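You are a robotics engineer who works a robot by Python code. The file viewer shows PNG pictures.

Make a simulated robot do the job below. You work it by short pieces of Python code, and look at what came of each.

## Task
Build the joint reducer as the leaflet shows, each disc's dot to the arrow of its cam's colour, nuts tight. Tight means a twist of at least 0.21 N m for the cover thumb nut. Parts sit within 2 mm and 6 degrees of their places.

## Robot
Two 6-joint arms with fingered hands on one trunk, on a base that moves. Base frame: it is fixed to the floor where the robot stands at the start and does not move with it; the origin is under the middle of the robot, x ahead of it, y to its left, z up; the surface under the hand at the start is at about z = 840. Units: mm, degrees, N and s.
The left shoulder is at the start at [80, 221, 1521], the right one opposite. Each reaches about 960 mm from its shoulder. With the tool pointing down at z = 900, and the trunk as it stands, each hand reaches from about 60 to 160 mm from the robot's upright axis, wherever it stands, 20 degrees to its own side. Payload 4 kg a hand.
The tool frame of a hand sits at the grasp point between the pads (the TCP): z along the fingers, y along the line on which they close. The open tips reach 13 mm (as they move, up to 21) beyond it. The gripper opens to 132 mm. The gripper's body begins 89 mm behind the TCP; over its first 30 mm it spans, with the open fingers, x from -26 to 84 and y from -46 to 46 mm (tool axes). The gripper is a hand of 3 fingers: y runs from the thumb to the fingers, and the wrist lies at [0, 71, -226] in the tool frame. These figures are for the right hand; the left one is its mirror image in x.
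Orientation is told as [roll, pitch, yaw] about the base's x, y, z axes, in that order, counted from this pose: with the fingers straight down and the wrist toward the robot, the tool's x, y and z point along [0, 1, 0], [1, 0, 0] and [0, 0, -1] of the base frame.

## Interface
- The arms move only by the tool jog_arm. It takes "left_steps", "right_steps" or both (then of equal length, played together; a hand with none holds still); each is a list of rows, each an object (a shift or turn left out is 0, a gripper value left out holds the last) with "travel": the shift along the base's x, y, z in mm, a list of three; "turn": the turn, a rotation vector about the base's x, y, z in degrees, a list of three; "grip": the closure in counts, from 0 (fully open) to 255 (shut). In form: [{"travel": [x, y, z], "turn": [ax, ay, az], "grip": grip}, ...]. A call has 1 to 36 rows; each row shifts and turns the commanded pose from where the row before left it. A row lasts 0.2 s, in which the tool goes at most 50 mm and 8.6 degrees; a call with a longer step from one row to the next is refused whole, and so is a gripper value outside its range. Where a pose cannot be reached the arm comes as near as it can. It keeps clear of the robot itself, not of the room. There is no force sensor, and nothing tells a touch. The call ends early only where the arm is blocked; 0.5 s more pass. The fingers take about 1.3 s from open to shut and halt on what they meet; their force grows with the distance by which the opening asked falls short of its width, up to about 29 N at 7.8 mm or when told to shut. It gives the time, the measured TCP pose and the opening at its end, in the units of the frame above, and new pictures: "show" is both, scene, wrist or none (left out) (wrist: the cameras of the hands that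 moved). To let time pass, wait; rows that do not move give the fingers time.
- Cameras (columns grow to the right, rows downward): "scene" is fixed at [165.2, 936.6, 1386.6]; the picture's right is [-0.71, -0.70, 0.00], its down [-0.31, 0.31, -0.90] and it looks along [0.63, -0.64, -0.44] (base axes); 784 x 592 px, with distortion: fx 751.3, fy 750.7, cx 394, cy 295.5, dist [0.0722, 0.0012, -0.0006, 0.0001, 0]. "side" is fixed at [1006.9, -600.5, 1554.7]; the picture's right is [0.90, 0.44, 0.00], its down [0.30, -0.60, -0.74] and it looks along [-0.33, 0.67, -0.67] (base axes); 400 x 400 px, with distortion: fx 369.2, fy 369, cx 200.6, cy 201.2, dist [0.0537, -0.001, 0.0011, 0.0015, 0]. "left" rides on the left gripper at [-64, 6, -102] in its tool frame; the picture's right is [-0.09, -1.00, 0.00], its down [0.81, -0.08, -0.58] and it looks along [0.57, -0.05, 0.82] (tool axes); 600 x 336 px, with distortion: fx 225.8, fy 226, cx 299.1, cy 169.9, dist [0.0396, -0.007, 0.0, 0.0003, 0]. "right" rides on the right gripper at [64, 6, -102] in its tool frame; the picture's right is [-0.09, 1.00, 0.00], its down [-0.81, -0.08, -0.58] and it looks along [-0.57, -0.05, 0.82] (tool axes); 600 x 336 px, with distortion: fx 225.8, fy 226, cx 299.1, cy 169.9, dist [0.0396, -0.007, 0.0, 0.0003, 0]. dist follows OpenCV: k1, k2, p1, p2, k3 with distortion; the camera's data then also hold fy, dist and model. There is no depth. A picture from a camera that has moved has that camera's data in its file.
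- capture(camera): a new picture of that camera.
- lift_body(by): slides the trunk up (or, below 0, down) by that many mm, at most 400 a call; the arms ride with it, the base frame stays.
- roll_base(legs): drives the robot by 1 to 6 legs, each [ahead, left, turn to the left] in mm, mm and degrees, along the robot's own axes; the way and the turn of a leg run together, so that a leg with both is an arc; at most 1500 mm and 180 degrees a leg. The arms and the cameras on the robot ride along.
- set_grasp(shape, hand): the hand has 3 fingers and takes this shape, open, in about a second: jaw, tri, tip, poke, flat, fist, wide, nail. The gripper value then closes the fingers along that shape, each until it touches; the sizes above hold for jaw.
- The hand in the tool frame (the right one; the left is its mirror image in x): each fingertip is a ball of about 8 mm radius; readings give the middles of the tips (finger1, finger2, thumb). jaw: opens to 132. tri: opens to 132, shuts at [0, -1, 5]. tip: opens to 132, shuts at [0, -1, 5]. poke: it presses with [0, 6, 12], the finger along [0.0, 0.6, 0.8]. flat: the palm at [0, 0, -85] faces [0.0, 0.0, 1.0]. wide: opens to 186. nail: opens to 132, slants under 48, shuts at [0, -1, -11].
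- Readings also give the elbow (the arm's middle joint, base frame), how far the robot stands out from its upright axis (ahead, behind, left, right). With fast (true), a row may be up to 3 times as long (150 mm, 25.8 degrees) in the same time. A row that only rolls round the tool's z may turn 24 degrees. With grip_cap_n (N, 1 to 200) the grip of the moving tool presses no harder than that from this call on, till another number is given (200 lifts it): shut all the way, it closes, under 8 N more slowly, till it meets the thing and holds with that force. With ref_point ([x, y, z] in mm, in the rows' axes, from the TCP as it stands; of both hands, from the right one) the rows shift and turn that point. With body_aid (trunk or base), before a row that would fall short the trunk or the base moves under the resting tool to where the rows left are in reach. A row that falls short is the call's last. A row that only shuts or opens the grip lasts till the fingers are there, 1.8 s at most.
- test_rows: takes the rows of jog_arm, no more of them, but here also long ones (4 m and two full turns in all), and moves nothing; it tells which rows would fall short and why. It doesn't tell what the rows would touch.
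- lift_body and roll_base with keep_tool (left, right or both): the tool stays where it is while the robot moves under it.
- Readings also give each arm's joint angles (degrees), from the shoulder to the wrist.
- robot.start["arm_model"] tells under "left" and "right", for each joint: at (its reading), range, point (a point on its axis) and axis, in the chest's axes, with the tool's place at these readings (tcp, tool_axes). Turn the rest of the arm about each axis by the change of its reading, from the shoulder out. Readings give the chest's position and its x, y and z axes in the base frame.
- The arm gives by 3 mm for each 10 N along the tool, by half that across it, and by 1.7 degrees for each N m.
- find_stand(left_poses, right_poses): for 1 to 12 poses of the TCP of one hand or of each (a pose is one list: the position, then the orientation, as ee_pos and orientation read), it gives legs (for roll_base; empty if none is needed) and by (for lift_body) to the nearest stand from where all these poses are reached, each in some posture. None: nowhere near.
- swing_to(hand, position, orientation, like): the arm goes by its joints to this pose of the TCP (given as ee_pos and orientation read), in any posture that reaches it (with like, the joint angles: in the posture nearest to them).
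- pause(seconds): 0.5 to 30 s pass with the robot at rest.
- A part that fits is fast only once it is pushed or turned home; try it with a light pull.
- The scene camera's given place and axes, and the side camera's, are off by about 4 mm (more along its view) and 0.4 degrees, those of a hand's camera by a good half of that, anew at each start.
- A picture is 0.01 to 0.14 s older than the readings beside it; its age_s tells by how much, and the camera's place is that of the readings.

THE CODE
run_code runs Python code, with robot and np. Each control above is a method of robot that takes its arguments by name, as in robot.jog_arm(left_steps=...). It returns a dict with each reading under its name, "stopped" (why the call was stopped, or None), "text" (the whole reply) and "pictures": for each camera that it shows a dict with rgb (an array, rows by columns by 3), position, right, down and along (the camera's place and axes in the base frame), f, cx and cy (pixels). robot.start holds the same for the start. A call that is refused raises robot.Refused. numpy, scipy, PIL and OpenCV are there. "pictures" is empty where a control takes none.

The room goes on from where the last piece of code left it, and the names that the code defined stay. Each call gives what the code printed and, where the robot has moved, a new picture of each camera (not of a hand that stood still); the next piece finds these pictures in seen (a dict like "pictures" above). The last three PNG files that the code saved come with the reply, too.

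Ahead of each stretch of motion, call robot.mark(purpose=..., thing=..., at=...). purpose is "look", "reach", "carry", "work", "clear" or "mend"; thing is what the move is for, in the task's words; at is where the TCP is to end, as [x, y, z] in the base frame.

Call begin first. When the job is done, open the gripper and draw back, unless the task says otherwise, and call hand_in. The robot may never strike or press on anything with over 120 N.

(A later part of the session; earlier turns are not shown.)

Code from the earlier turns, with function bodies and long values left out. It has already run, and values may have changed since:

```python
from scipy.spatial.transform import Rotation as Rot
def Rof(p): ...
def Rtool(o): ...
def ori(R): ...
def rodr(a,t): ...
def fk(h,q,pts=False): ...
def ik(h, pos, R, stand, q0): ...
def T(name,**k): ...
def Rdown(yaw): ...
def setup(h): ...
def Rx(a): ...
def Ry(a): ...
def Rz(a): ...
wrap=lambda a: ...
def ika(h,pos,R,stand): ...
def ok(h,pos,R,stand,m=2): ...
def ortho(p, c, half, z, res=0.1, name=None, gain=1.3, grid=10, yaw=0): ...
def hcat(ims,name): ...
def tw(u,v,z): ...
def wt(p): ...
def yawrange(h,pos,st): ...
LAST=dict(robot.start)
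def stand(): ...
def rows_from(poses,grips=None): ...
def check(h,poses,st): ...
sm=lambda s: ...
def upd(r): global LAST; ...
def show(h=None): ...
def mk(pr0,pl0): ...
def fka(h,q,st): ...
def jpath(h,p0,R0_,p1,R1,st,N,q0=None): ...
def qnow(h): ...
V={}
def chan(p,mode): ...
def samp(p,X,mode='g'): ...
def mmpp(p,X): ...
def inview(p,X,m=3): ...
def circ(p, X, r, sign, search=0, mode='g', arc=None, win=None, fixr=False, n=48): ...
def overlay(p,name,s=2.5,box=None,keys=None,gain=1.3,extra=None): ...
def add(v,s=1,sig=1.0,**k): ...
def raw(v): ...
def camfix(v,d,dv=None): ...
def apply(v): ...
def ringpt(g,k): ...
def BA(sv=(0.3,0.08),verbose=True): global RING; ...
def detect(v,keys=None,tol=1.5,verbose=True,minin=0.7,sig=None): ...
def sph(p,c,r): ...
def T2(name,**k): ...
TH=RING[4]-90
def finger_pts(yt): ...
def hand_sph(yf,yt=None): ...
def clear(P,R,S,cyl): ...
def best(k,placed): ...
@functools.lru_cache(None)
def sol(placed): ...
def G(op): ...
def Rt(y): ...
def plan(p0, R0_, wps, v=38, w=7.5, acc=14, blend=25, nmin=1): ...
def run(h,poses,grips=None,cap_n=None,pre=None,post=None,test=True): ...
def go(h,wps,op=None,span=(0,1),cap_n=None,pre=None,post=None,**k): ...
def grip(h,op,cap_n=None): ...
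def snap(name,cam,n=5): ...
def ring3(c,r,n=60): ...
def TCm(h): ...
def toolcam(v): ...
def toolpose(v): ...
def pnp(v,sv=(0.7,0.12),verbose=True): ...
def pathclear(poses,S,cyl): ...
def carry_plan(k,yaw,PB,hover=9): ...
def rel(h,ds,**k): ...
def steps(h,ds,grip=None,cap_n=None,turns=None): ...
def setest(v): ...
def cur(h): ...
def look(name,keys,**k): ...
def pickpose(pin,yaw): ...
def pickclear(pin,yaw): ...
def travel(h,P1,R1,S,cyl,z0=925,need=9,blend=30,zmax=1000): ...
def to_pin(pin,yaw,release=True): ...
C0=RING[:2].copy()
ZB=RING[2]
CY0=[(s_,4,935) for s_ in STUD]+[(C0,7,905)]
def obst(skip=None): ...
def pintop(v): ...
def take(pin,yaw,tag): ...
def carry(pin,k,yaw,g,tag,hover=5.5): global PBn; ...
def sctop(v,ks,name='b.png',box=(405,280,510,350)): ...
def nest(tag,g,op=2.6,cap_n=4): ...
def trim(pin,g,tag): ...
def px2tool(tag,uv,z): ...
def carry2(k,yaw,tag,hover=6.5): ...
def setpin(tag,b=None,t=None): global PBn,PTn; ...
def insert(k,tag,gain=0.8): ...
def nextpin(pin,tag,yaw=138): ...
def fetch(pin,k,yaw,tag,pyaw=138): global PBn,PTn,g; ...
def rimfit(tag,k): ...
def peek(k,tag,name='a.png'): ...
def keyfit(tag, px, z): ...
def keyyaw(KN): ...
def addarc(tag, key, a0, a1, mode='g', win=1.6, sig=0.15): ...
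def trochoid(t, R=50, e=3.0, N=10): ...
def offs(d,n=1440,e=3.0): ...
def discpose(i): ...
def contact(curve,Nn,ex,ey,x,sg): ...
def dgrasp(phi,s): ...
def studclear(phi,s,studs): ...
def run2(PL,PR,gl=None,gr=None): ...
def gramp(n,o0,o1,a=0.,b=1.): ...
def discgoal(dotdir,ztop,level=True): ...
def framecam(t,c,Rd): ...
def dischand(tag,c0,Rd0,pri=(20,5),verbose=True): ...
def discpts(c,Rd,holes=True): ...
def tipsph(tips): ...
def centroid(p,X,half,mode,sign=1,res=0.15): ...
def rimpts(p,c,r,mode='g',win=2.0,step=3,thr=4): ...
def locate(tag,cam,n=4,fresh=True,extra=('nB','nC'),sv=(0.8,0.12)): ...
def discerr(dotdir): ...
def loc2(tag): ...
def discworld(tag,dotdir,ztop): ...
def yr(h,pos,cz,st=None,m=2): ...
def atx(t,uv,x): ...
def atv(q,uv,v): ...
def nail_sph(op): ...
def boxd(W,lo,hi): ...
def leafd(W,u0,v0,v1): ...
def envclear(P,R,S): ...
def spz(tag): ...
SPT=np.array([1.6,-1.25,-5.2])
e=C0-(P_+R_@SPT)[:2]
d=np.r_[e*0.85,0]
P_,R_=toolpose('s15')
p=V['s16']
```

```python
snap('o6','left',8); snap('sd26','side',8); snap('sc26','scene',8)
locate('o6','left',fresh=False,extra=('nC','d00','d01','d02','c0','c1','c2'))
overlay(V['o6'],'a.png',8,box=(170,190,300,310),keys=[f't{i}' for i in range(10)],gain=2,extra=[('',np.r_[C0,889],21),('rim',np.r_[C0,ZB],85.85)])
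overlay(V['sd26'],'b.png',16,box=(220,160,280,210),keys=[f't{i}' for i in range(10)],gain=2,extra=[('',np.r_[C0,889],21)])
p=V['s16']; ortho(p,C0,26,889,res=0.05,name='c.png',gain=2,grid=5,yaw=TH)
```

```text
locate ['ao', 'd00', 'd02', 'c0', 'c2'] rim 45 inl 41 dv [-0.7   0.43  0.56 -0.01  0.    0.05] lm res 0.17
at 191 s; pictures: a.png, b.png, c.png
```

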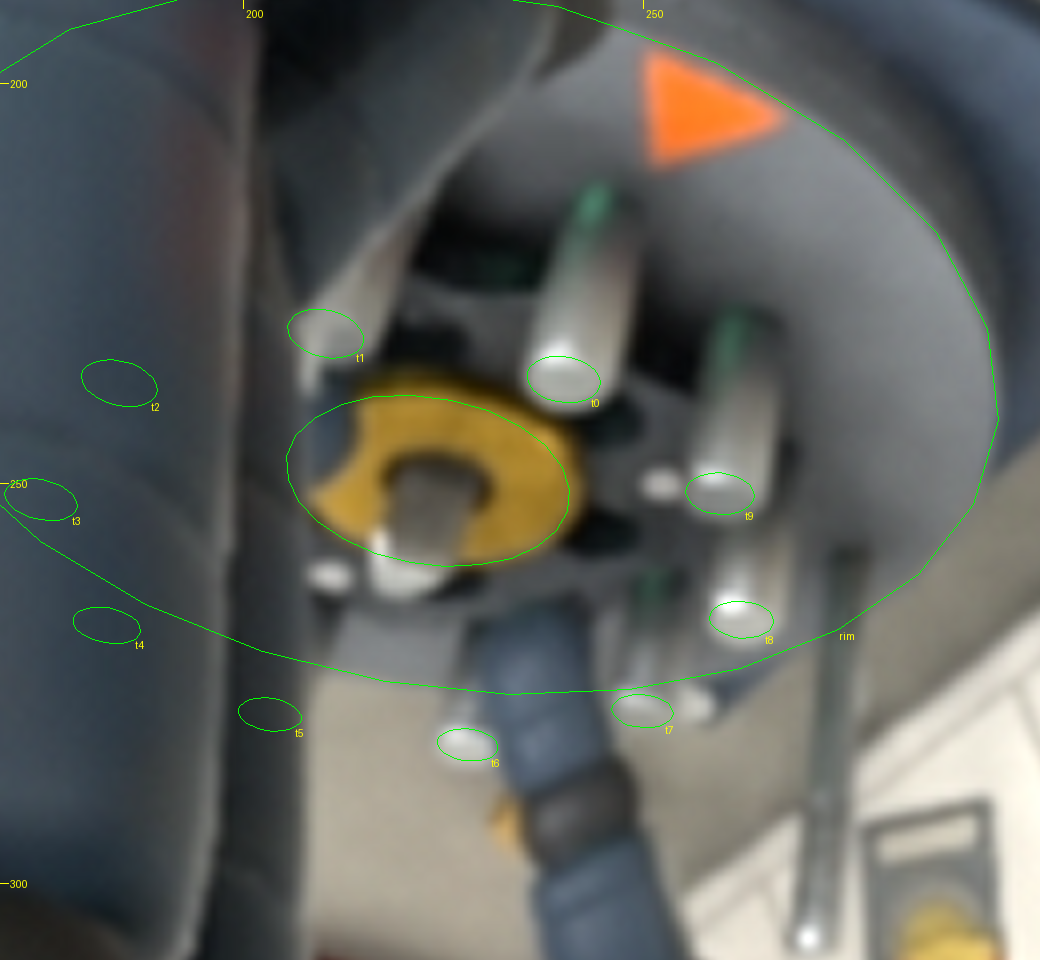

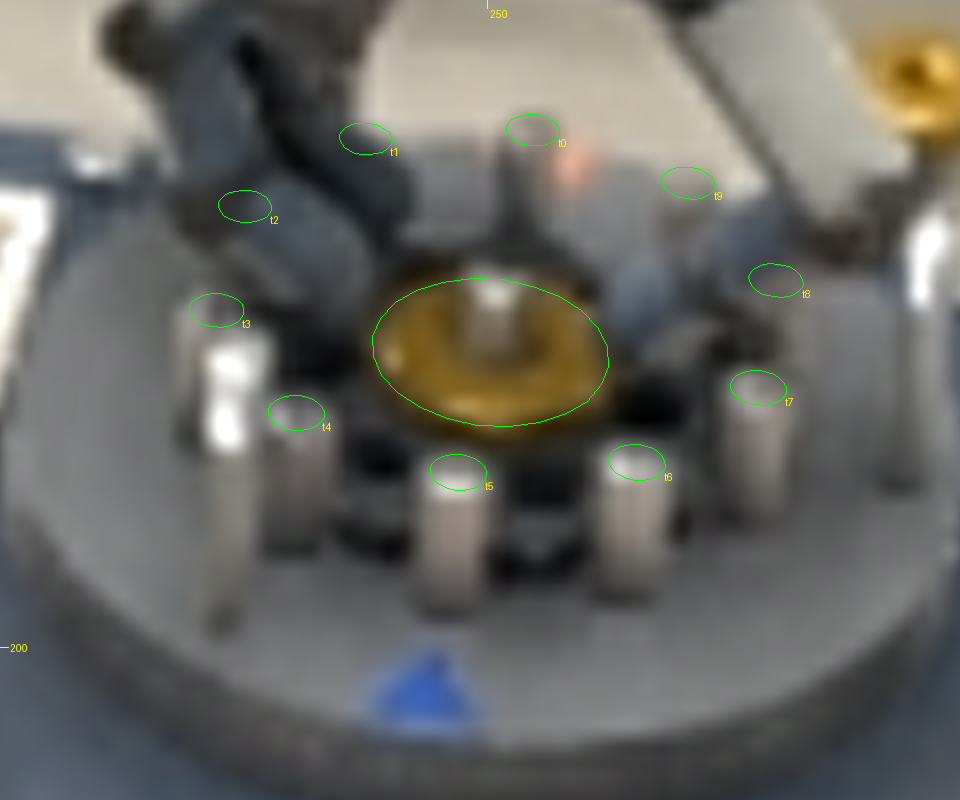

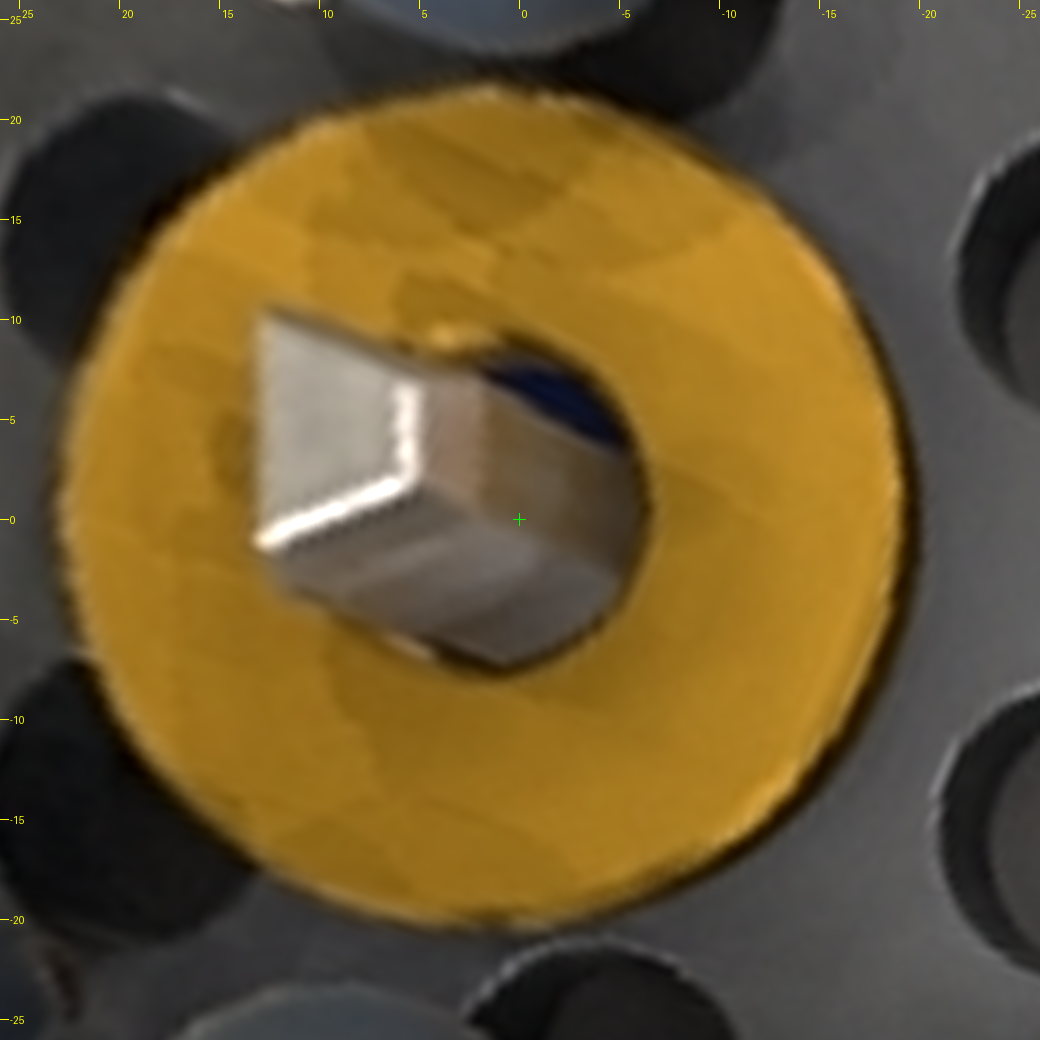

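```python
def spw(tag,z=889.):
    p=V[tag]; o=circ(p,np.r_[C0,z],20.8,1,search=2.5,mode='y',win=2); print(tag,'spacer at',wt(o[0]).round(2),'R',round(o[1],2),'inl',o[3],'TCP',wt(toolpose(tag)[0]).round(2)); return o[0]
spw('s16')
P_,R_=toolpose('s16')
robot.mark(purpose='work',thing='brass spacer',at=[761.5,200.,886.5])
dz=886.3-P_[2]
lat=Rz(TH)@np.array([1.2,0.,0])
upd(robot.jog_arm(right_steps=[{'travel':[float(lat[0]),float(lat[1]),0],'grip':int(G(20))},{'travel':[0,0,float(dz*.4)]},{'travel':[0,0,float(dz*.35)]},{'travel':[0,0,float(dz*.25)]}])); show('right')
locate('s17','right'); locate('s17','right',fresh=False); spw('s17')
overlay(V['s17'],'a.png',6,box=(200,80,400,230),keys=[f't{i}' for i in range(10)],gain=2,extra=[('',np.r_[C0,889],21)])
```

```text
s16 spacer at [6.40e-01 1.86e+00 8.89e+02] R 20.93 inl 1.0 TCP [-5.9000e-01  2.2600e+00  8.9404e+02]
right [761.9, 201.9, 887.2] [-0.2, 0.3, 175.4] open 18.0 [[12.5, 16.3, -12.0], [-11.9, 15.5, -12.1], [0.0, -14.3, -15.0]] [-40.0, -0.6, 0.0, 95.0, -34.9, -73.5, -117.8]
t 192.2 stop None base [336.0, 94.4, 13.6] chest [337.0, 98.1, 1498.2]
locate ['bb0', 'bb3'] rim 60 inl 52 dv [-0.82  0.49 -0.01  0.1   0.18  0.07] lm res 0.09
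locate ['bb0', 'bb3'] rim 63 inl 56 dv [-0.82  0.49 -0.01  0.11  0.18  0.06] lm res 0.1
s17 spacer at [2.10e-01 1.80e+00 8.89e+02] R 20.99 inl 0.5208333333333334 TCP [6.2000e-01 1.9100e+00 8.8594e+02]
at 192 s; pictures: scene, right, side, a.png
```

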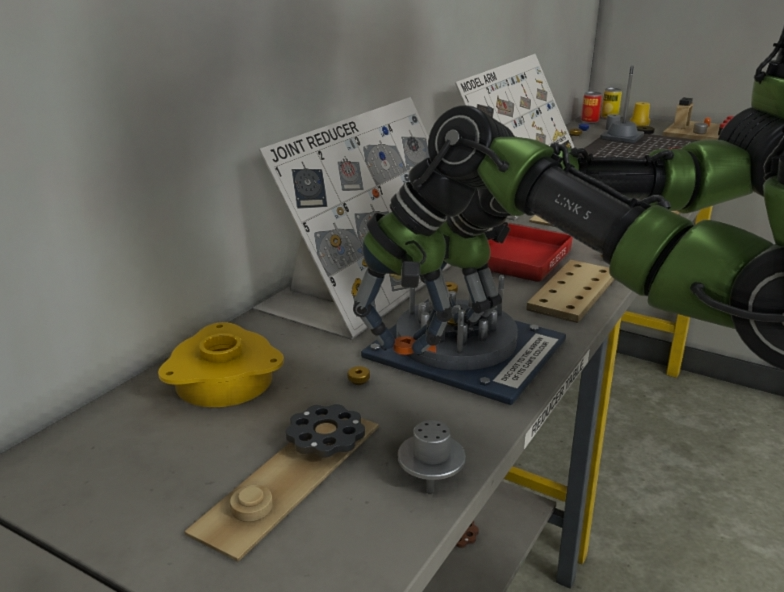

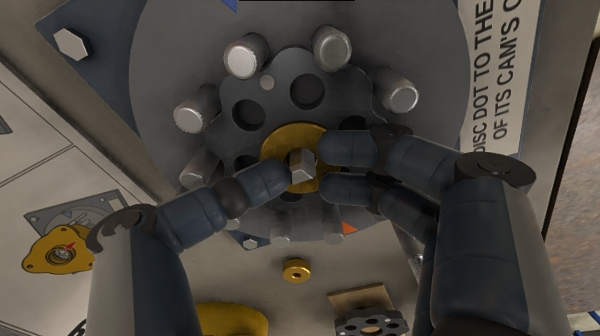

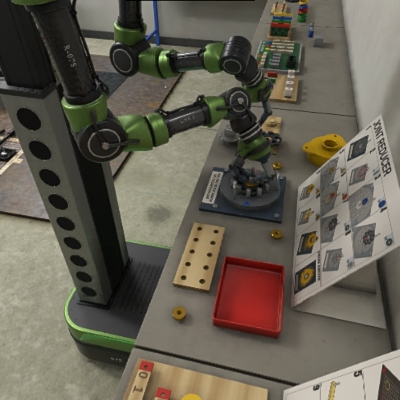

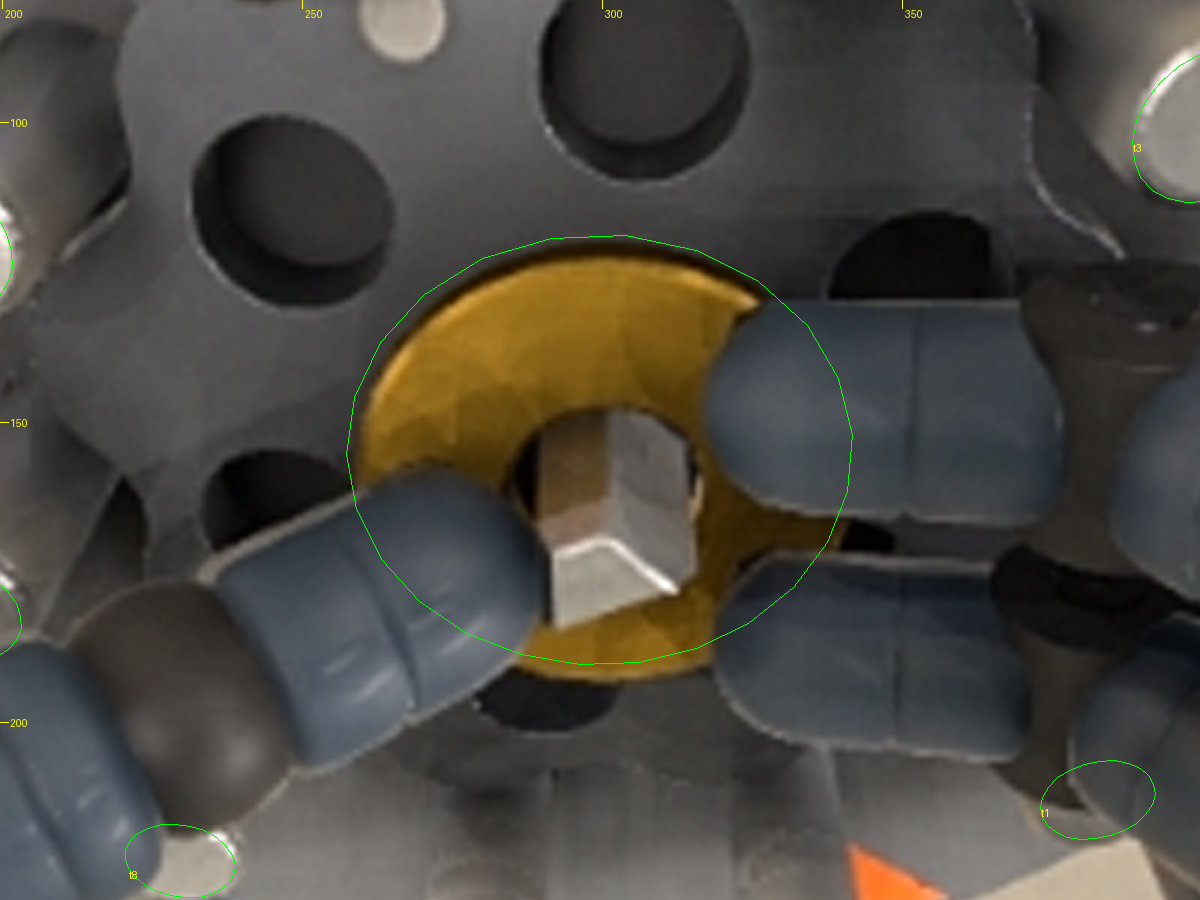

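```python
d=Rz(TH)@np.array([-0.2,-2.2,0])
steps('right',[d*0.5,d*0.5]); show('right')
locate('s18','right'); locate('s18','right',fresh=False); spw('s18')
overlay(V['s18'],'a.png',6,box=(200,80,400,230),keys=[f't{i}' for i in range(10)],gain=2,extra=[('',np.r_[C0,889],21)])
```

```text
moved [-1.2 -0.6  2.2] asked [ 0.3 -2.2  0. ] at [762.1 201.5 888.1] open 21.1 
right [762.1, 201.5, 888.1] [-0.3, 0.5, 175.4] open 21.1 [[11.8, 19.3, -10.5], [-11.3, 17.9, -11.4], [-0.3, -18.4, -12.4]] [-39.9, -0.8, 0.0, 95.4, -34.9, -73.5, -118.0]
t 193.1 stop None base [336.0, 94.4, 13.6] chest [336.7, 98.6, 1499.4]
locate ['bb3', 'nC'] rim 67 inl 54 dv [ 0.13 -0.06  0.07  0.24  0.07 -0.02] lm res 0.26
locate ['bb3', 'nC'] rim 65 inl 54 dv [ 0.14 -0.02  0.11  0.22  0.08 -0.02] lm res 0.25
s18 spacer at [8.20e-01 1.53e+00 8.89e+02] R 20.95 inl 0.5833333333333334 TCP [4.5000e-01 1.2200e+00 8.8787e+02]
at 193 s; pictures: scene, right, side, a.png
```

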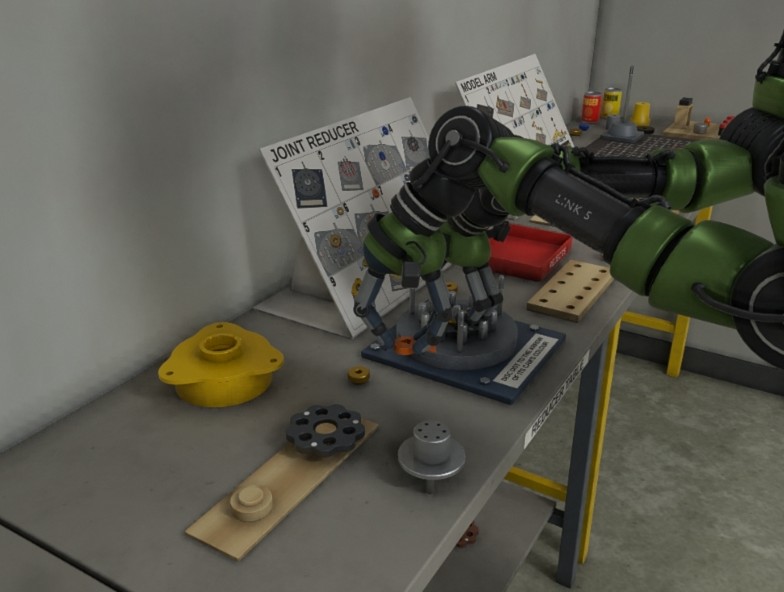

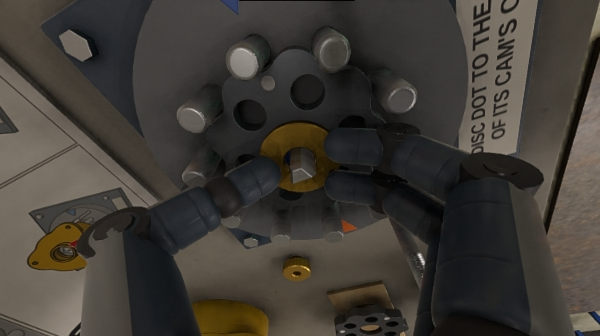

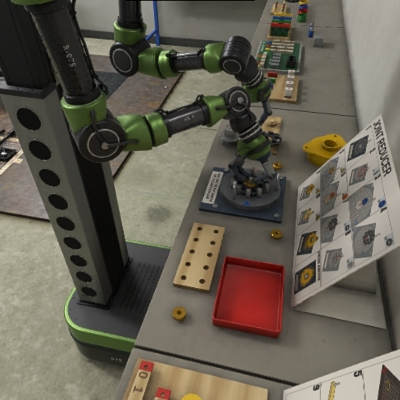

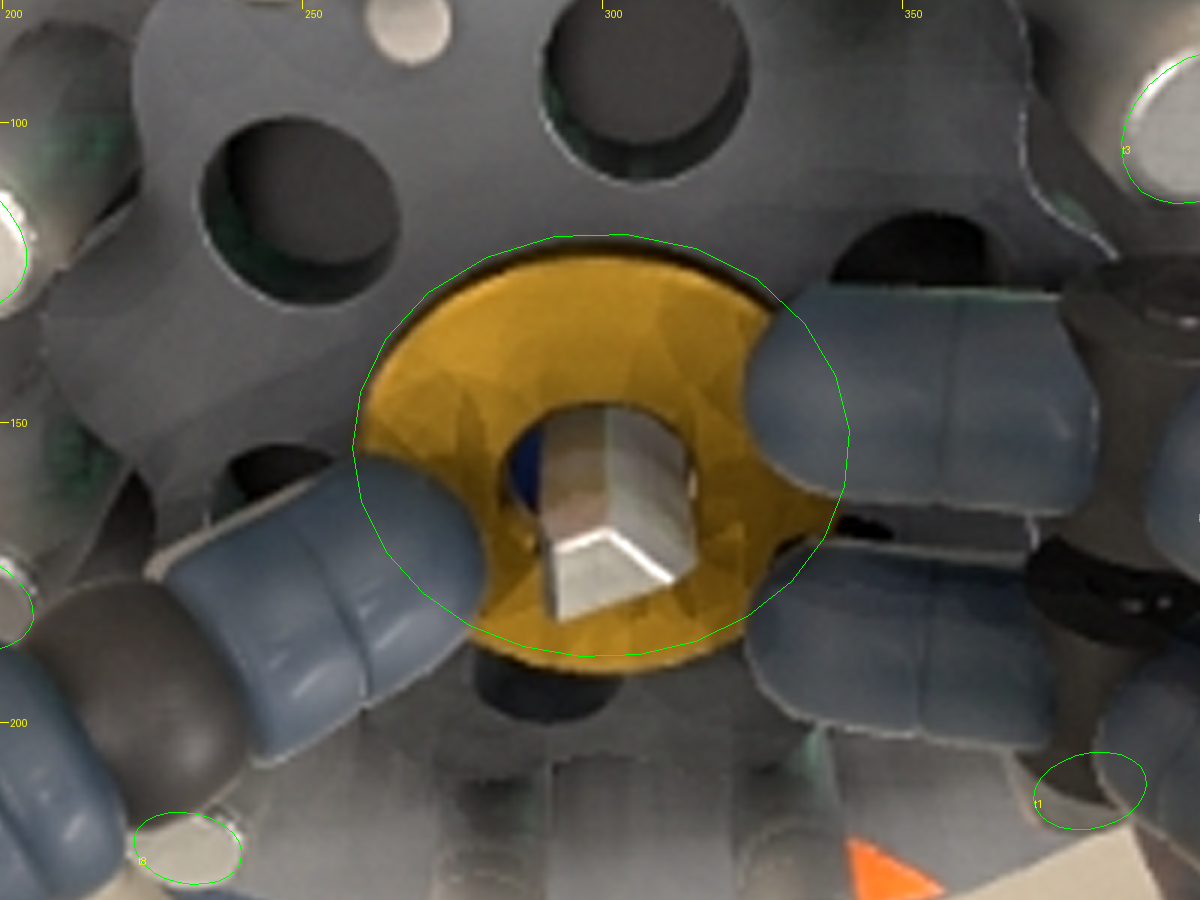

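```python
d=Rz(TH)@np.array([-0.7,-1.5,0])
steps('right',[d*0.5,d*0.5]); show('right')
locate('s19','right'); locate('s19','right',fresh=False); spw('s19')
overlay(V['s19'],'a.png',6,box=(200,80,400,230),keys=[f't{i}' for i in range(10)],gain=2,extra=[('',np.r_[C0,889],21)])
```

```text
moved [ 0.4 -2.1  0.1] asked [-0.3 -1.6  0. ] at [763.7 199.3 888. ] open 20.6 
right [763.7, 199.3, 888.0] [-0.3, 0.5, 175.4] open 20.6 [[13.1, 18.3, -9.7], [-11.3, 17.9, -11.4], [0.1, -19.3, -12.4]] [-39.6, -1.0, 0.0, 95.8, -34.9, -73.5, -118.2]
t 193.9 stop None base [336.0, 94.5, 13.6] chest [336.8, 98.8, 1499.4]
locate ['bb3', 'nC'] rim 63 inl 58 dv [ 0.14  0.06  0.17  0.12  0.16 -0.01] lm res 0.22
locate ['bb3', 'nC'] rim 63 inl 58 dv [ 0.13  0.06  0.17  0.12  0.16 -0.01] lm res 0.22
s19 spacer at [  0.98   1.43 889.  ] R 21.07 inl 0.5416666666666666 TCP [ 5.2000e-01 -7.8000e-01  8.8882e+02]
at 194 s; pictures: scene, side, a.png
```

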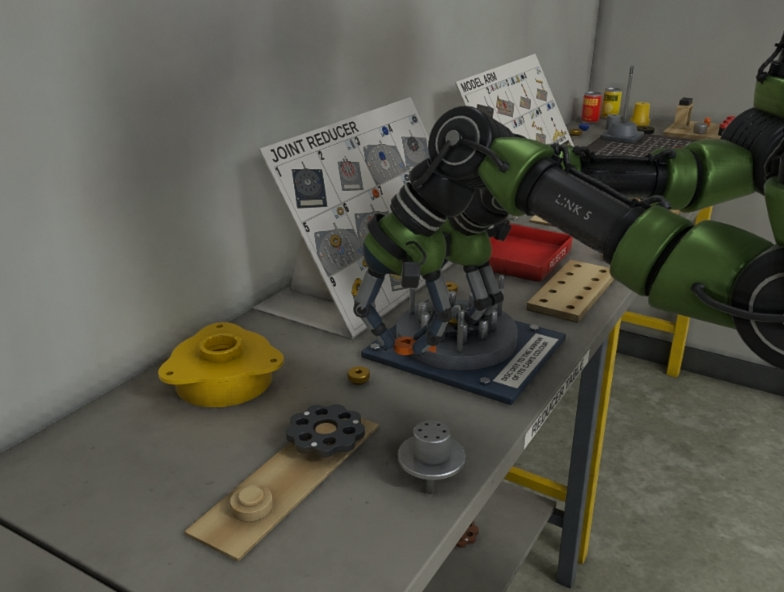

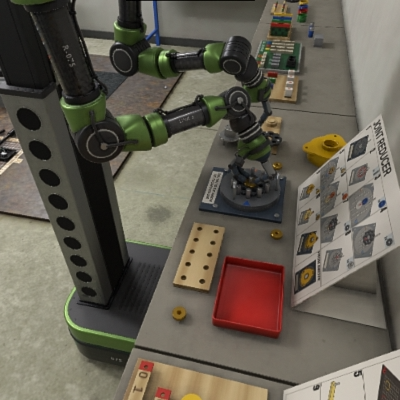

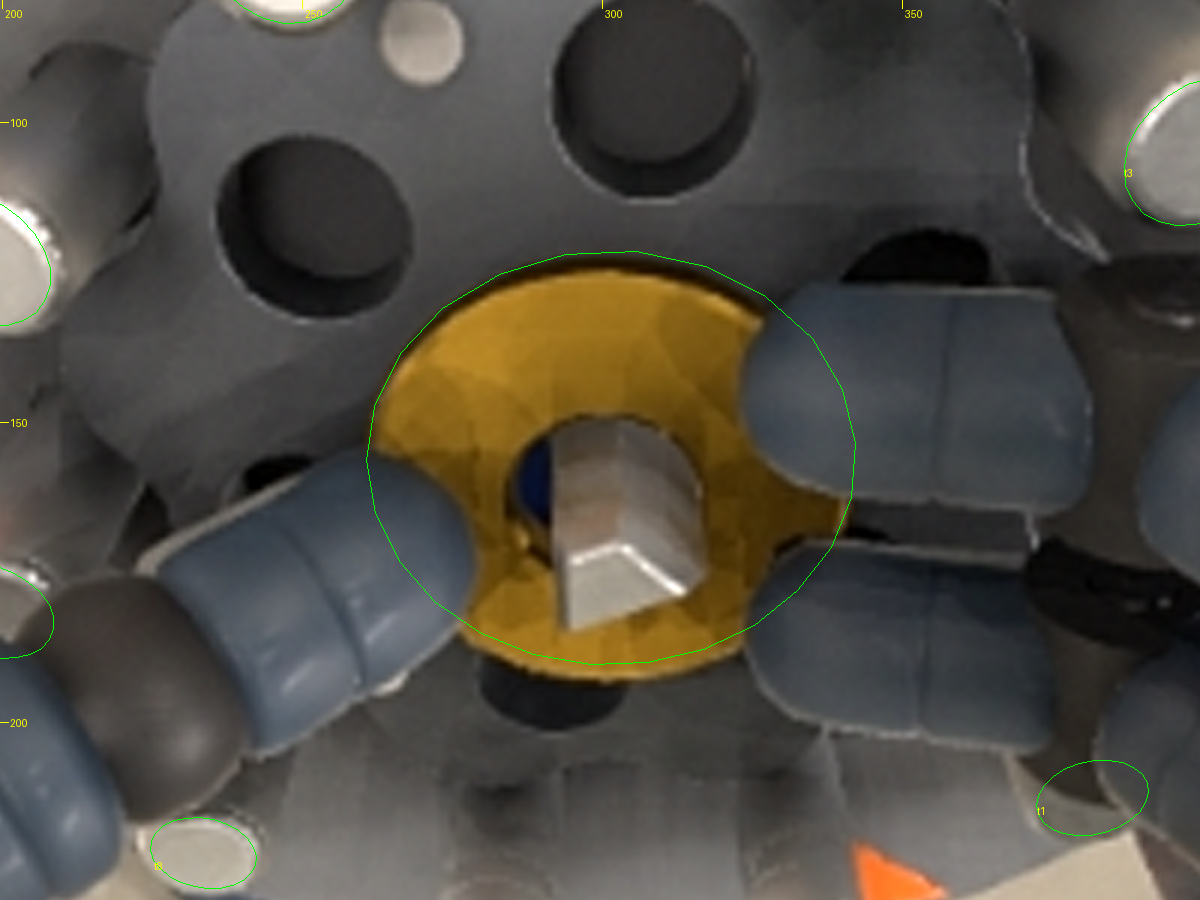

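```python
P_,R_=cur('right')
def lean(R,deg): # thumb side down
    ax=R[:,0]; Rn=Rot.from_rotvec(ax*deg,degrees=True).as_matrix()@R
    return Rn if (Rn@np.array([0,-1,0]))[2]<0 else Rot.from_rotvec(-ax*deg,degrees=True).as_matrix()@R
Rn=lean(Rt(194),8); TT=np.array([0,-23.0,-12.4])
sc=np.array([0.95,1.45]); a=np.radians(38); th0=sc+29*np.array([np.cos(a),np.sin(a)])
Pg=tw(*th0,895.6)-Rn@TT; print(wt(Pg),ori(Rn),ika('right',Pg,Rn,stand()))
S=nail_sph(28); S[:,3]=np.where(S[:,2]>-12,7.5,S[:,3])
poses=plan(P_,R_,[(P_+[0,0,7],R_),(Pg+[0,0,8],Rn),(Pg,Rn)],v=14,acc=6,blend=3,w=7)
print(len(poses),check('right',poses,stand()))
print('pins',pathclear(poses,S,[c for c in obst() if c[1]==6]).round(1)); print('shaft',pathclear(poses,S,[(C0,6,905)]).round(1)); print('studs',pathclear(poses,S,CY0[:3]).min())
for k,tp in enumerate([[12,22,-11],[-12,22,-11],TT]): print(wt(Pg+Rn@np.array(tp)).round(1))
```

```text
[2.82113234e-02 1.33766338e+01 8.86521657e+02] [   0.           -8.         -152.60341835] (array([ -35.20497377,    1.8276427 ,   93.44698224,  -12.26417806,
        -65.58730129, -156.47462731]), np.float64(173.6476503561845))
9 .........
pins [1.9 2.6 3.4 4.2 4.9 5.5 5.9 6.7 6.8 6.9 6.4 6.4 6.5 6.6 6.5 6.5 6.6 6.6
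 6.1 6.  5.9 5.8 5.  5.  4.3 3.7 3.2 2.5 1.9 1.2 0.7 0.2]
shaft [9.8 9.8 9.8 9.8 9.6 9.5 9.6 9.5 9.3 9.2 9.7 9.7 9.7 9.7 9.2 9.1 8.9 8.8
 7.6 7.5 7.3 7.2 5.7 5.6 5.3 5.1 4.1 4.  4.  4.  4.  4. ]
studs -1.0129302909428457
[-16.7  -3.2 900.5]
[-22.5  20.1 900.5]
[ 23.8  19.3 895.6]
at 194 s; pictures: none, as the robot has not moved
```

```python
pins=[c for c in obst() if c[1]==6]; res=[]
for yw in (186,190,194,198,202):
  for ln in (5,6.5):
    for op in (20,24):
      for ad in (36,42):
        Rn=lean(Rt(yw),ln); TT=np.array([0,-(op/2+9),-12.4]); a=np.radians(ad); th0=sc+28*np.array([np.cos(a),np.sin(a)])
        Pg=tw(*th0,895.8)-Rn@TT; S=nail_sph(op); S[:,3]=np.where(S[:,2]>-12,7.5,S[:,3])
        Pe=Pg-Rz(TH)@np.array([np.cos(a),np.sin(a),0])*5.5
        if not ok('right',Pg,Rn,stand()): continue
        res.append((yw,ln,op,ad,*[round(min(clear(Pg,Rn,S,c),clear(Pe,Rn,S,c)),1) for c in (pins,[(C0,6,905)],CY0[:3])],round(wt(Pg+Rn@np.array([12,op/2+8,-11]))[2]-8,1)))
for r in sorted(res,key=lambda r:-min(r[4:7]))[:12]: print(r)
```

```text
(202, 5, 24, 36, np.float64(0.8), np.float64(0.1), np.float64(15.4), np.float64(890.0))
(202, 6.5, 24, 36, np.float64(1.2), np.float64(-0.0), np.float64(15.3), np.float64(891.1))
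(202, 6.5, 24, 42, np.float64(0.0), np.float64(0.2), np.float64(17.6), np.float64(891.1))
(198, 6.5, 24, 36, np.float64(-0.4), np.float64(0.1), np.float64(12.3), np.float64(891.1))
(186, 6.5, 20, 42, np.float64(-0.5), np.float64(1.3), np.float64(5.9), np.float64(890.6))
(190, 6.5, 20, 42, np.float64(-0.5), np.float64(-0.4), np.float64(8.7), np.float64(890.6))
(186, 6.5, 24, 36, np.float64(-0.8), np.float64(2.9), np.float64(3.9), np.float64(891.1))
(186, 5, 20, 36, np.float64(-0.9), np.float64(-0.9), np.float64(4.0), np.float64(889.6))
(186, 6.5, 24, 42, np.float64(-0.9), np.float64(5.1), np.float64(6.2), np.float64(891.1))
(186, 5, 20, 42, np.float64(-1.0), np.float64(1.4), np.float64(6.4), np.float64(889.6))
(186, 6.5, 20, 36, np.float64(-0.4), np.float64(-1.0), np.float64(3.5), np.float64(890.6))
(202, 5, 24, 42, np.float64(-1.1), np.float64(0.3), np.float64(17.7), np.float64(890.0))
at 194 s; pictures: none, as the robot has not moved
```

```python
robot.mark(purpose='mend',thing='brass spacer',at=[763.5,201.5,900.])
P_,R_=cur('right')
go('right',[(np.r_[P_[:2],932],Rt(162))],v=20,acc=9)
upd(robot.set_grasp(shape='jaw',hand='right')); print(LAST['stopped'])
Pg=tw(0.95,1.45,908)-Rt(162)@np.array([0,1.3,0]); Pg[2]=908
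P_,R_=cur('right')
print(clear(np.r_[Pg[:2],899.5],Rt(162),hand_sph(29.5),[c for c in obst() if c[1]<7]))
dd=Pg-P_
rows=[{'travel':[0,0,0],'grip':int(G(43))},{'travel':list(map(float,dd*[.5,.5,.3]))},{'travel':list(map(float,dd*[.5,.5,.45]))},{'travel':list(map(float,dd*[0,0,.25]))}]
upd(robot.jog_arm(right_steps=rows,grip_cap_n=5)); show('right')
locate('s20','right'); locate('s20','right',fresh=False); sp_=spw('s20'); P_,R_=toolpose('s20'); print('in tool',R_.T@(sp_-P_))
overlay(V['s20'],'a.png',4,box=(150,50,450,250),keys=[f't{i}' for i in range(10)],gain=2,extra=[('',np.r_[C0,889],21)])
```

```text
right at [761.3 198.4 929.4] err [-2.51 -1.09 -2.6 ] rot [-0.48  0.24  0.  ] open 20.6 chest 1499.1 t 195.3
None
-1.9642654721565869
right [766.5, 199.8, 907.2] [0.5, -0.2, 175.4] open 42.9 [[12.4, 29.8, 5.1], [-11.5, 30.4, 6.2], [-0.7, -31.4, 4.0]] [-39.4, 0.0, 0.0, 97.9, -34.1, -76.8, -121.0]
t 199.2 stop None base [336.0, 94.4, 13.6] chest [336.9, 98.7, 1499.1]
locate ['bb0', 'bb3'] rim 75 inl 64 dv [0.02 0.54 0.54 0.07 0.08 0.1 ] lm res 0.05
locate ['bb0', 'bb3'] rim 73 inl 65 dv [0.01 0.55 0.57 0.06 0.08 0.1 ] lm res 0.07
s20 spacer at [7.80e-01 1.22e+00 8.89e+02] R 20.96 inl 1.0 TCP [ 4.0400e+00 -4.4000e-01  9.0757e+02]
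in tool [-0.72028694  3.53927939 18.5791396 ]
at 199 s; pictures: scene, right, side, a.png
```

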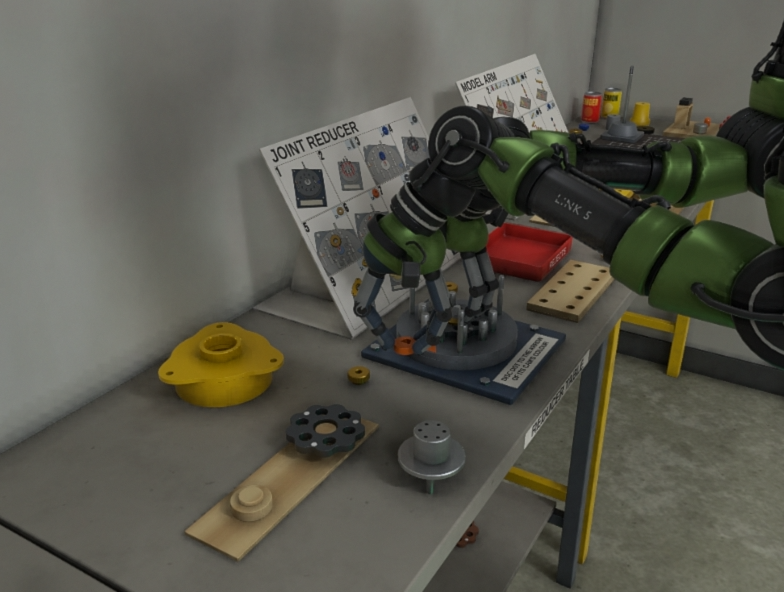

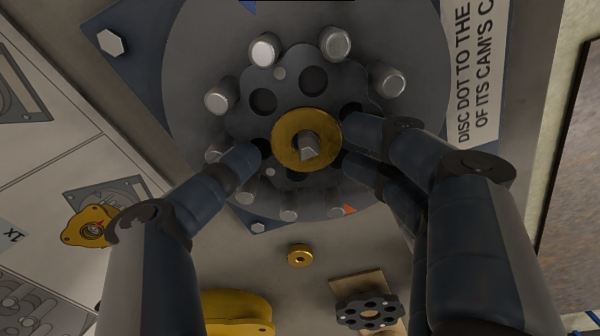

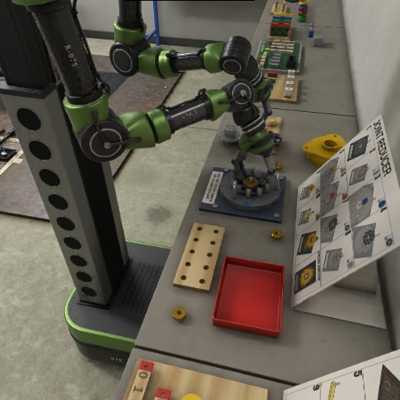

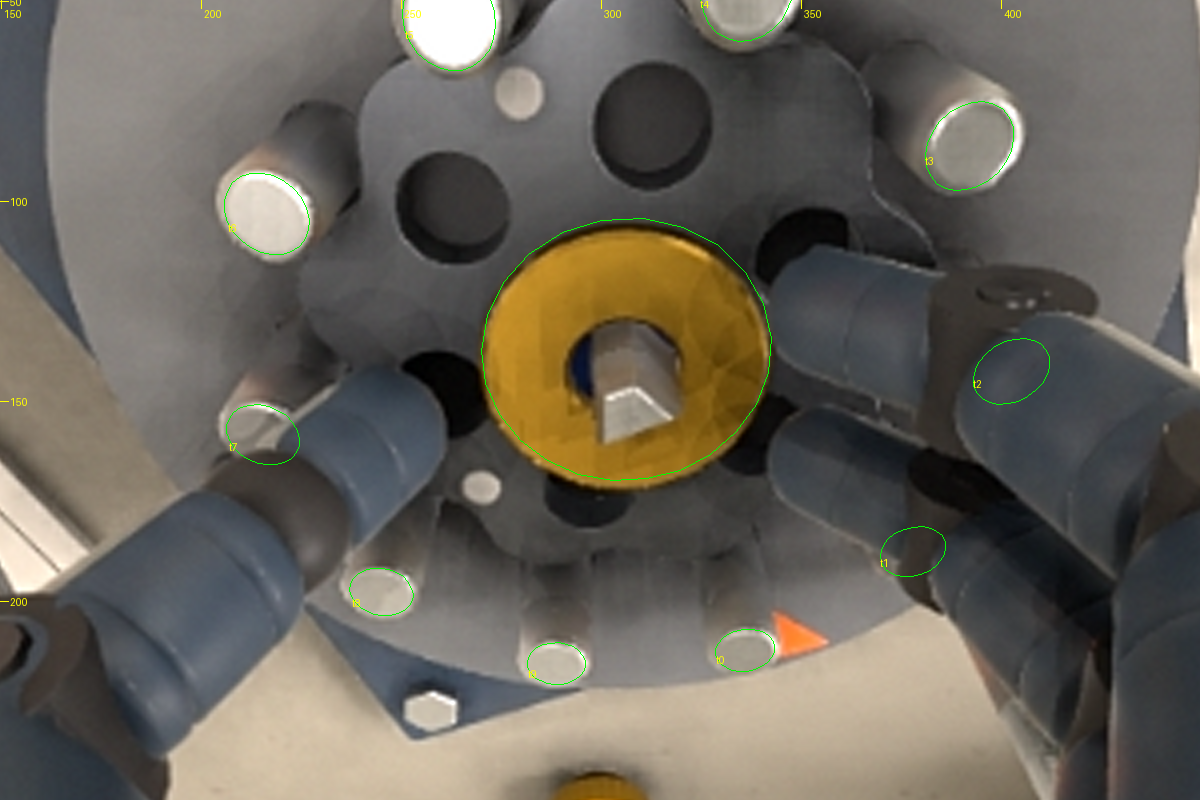

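```python
Pg=tw(1.1,-0.3,899.8); d=Pg-P_; d[:2]*=0.85; print(d)
rows=[{'travel':list(map(float,d*[.7,.7,.25])),'grip':int(G(39))},{'travel':list(map(float,d*[.3,.3,.45]))},{'travel':list(map(float,d*[0,0,.3]))},{'grip':255}]
robot.mark(purpose='mend',thing='brass spacer',at=[float(x) for x in Pg])
upd(robot.jog_arm(right_steps=rows,grip_cap_n=4)); show('right')
locate('s21','right'); locate('s21','right',fresh=False); sp_=spw('s21'); P_,R_=toolpose('s21'); print('in tool',R_.T@(sp_-P_))
overlay(V['s21'],'a.png',6,box=(200,80,400,230),keys=[f't{i}' for i in range(10)],gain=2,extra=[('',np.r_[C0,889],21)])
```

```text
[-2.45772607 -0.46113016 -7.7698105 ]
right [763.5, 200.4, 900.0] [0.5, -0.2, 175.4] open 33.2 [[12.0, 23.0, 4.9], [-10.8, 24.5, 4.7], [0.5, -23.8, 3.2]] [-39.7, -0.1, 0.0, 96.8, -34.4, -75.9, -119.9]
t 201.2 stop None base [336.0, 94.4, 13.6] chest [336.9, 98.6, 1499.1]
locate ['bb0', 'bb3', 'nC'] rim 68 inl 63 dv [-0.32 -0.25 -0.16  0.11  0.04  0.04] lm res 0.26
locate ['bb0', 'bb3', 'nC'] rim 67 inl 63 dv [-0.31 -0.23 -0.14  0.1   0.05  0.04] lm res 0.26
s21 spacer at [  1.28   1.2  889.  ] R 20.91 inl 0.75 TCP [  2.27   0.91 899.96]
in tool [-0.06111903  0.99725261 10.95906137]
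at 201 s; pictures: scene, right, side, a.png
```

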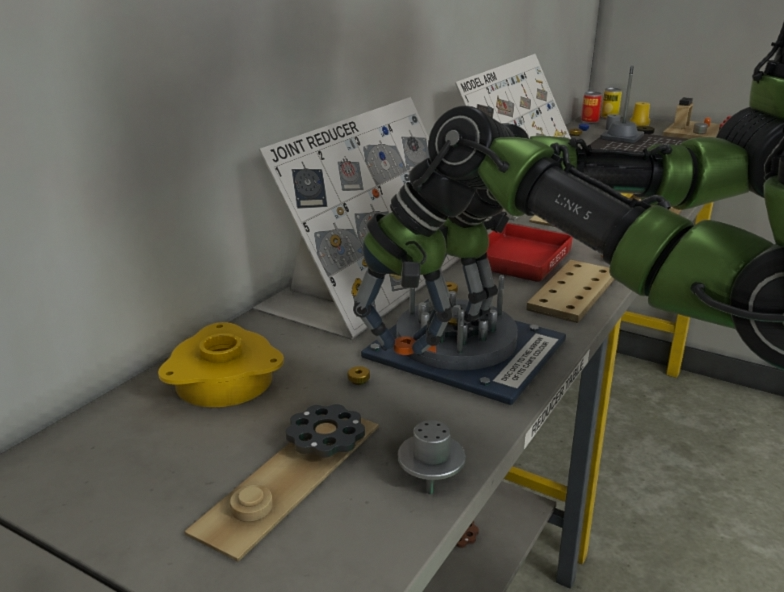

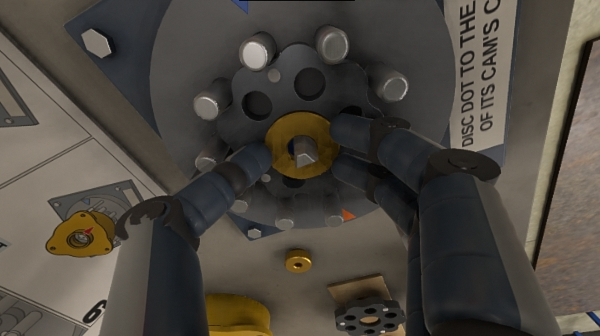

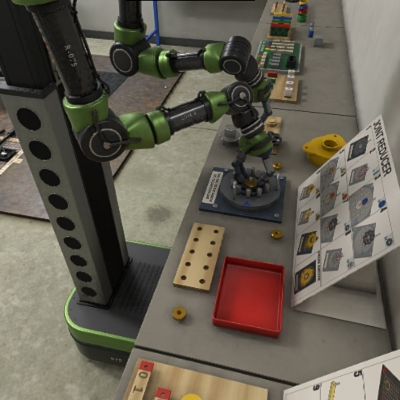

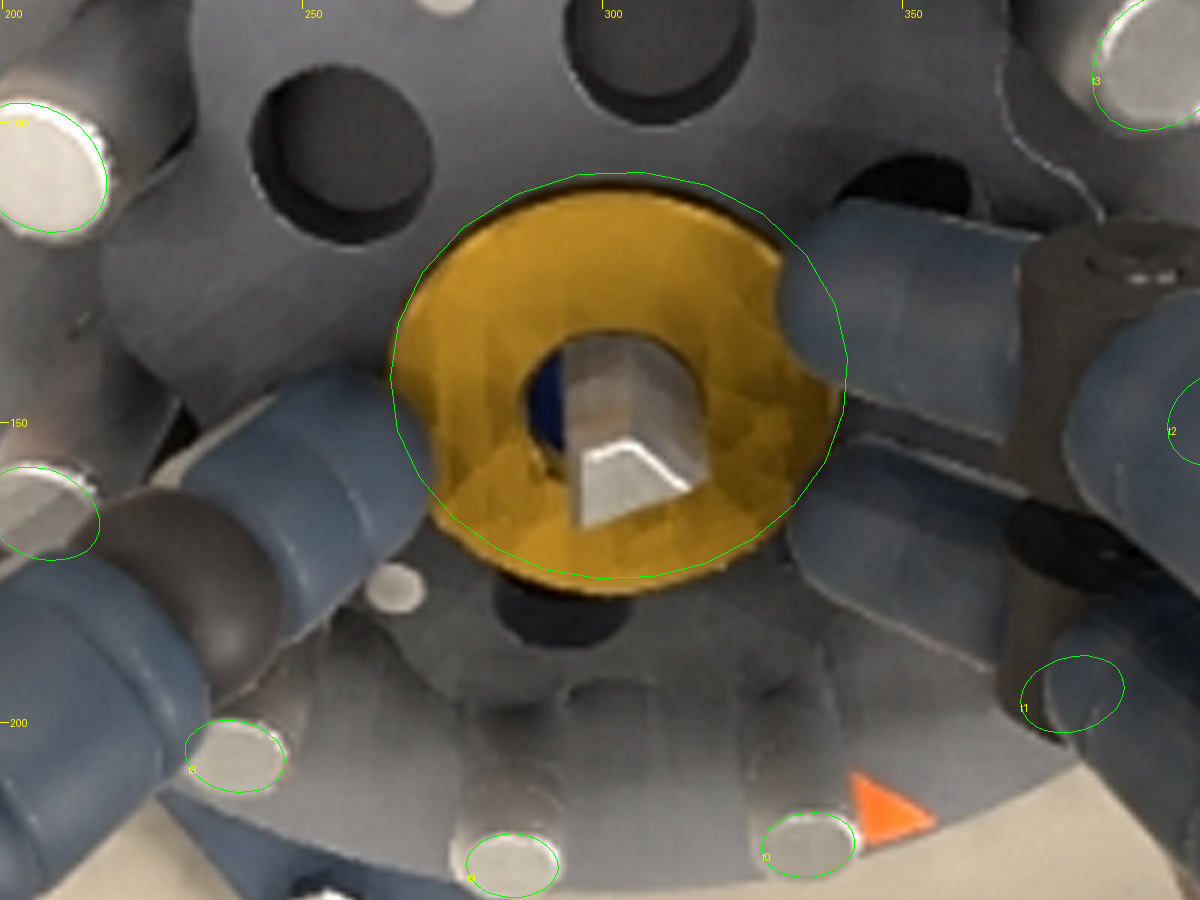

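```python
d=Rz(TH)@np.array([-1.4,-1.6,0])
steps('right',[d*0.5,d*0.5]); show('right')
locate('s22','right'); locate('s22','right',fresh=False); sp_=spw('s22'); P_,R_=toolpose('s22'); print('in tool',R_.T@(sp_-P_))
overlay(V['s22'],'a.png',6,box=(200,80,400,230),keys=[f't{i}' for i in range(10)],gain=2,extra=[('',np.r_[C0,889],21)])
```

```text
moved [-1.4 -1.4  1.2] asked [-1.  -1.9  0. ] at [763.7 200.1 901.2] open 28.5 
right [763.7, 200.1, 901.2] [0.5, -0.1, 175.4] open 28.5 [[12.3, 19.8, 4.0], [-13.0, 20.9, 4.8], [-0.3, -21.1, 2.7]] [-39.7, -0.4, 0.0, 97.4, -34.4, -76.1, -120.0]
t 202.2 stop None base [336.0, 94.4, 13.6] chest [337.2, 98.9, 1498.9]
locate ['bb0', 'bb3', 'nC'] rim 68 inl 62 dv [ 0.45 -0.12  0.3   0.06  0.06  0.04] lm res 0.18
locate ['bb0', 'bb3', 'nC'] rim 67 inl 62 dv [ 0.46 -0.12  0.3   0.06  0.06  0.04] lm res 0.16
s22 spacer at [9.10e-01 6.60e-01 8.89e+02] R 20.95 inl 0.625 TCP [ 2.3000e-01 -1.4000e-01  9.0151e+02]
in tool [-1.07656828 -0.42423083 12.50178237]
at 203 s; pictures: scene, right, side, a.png
```

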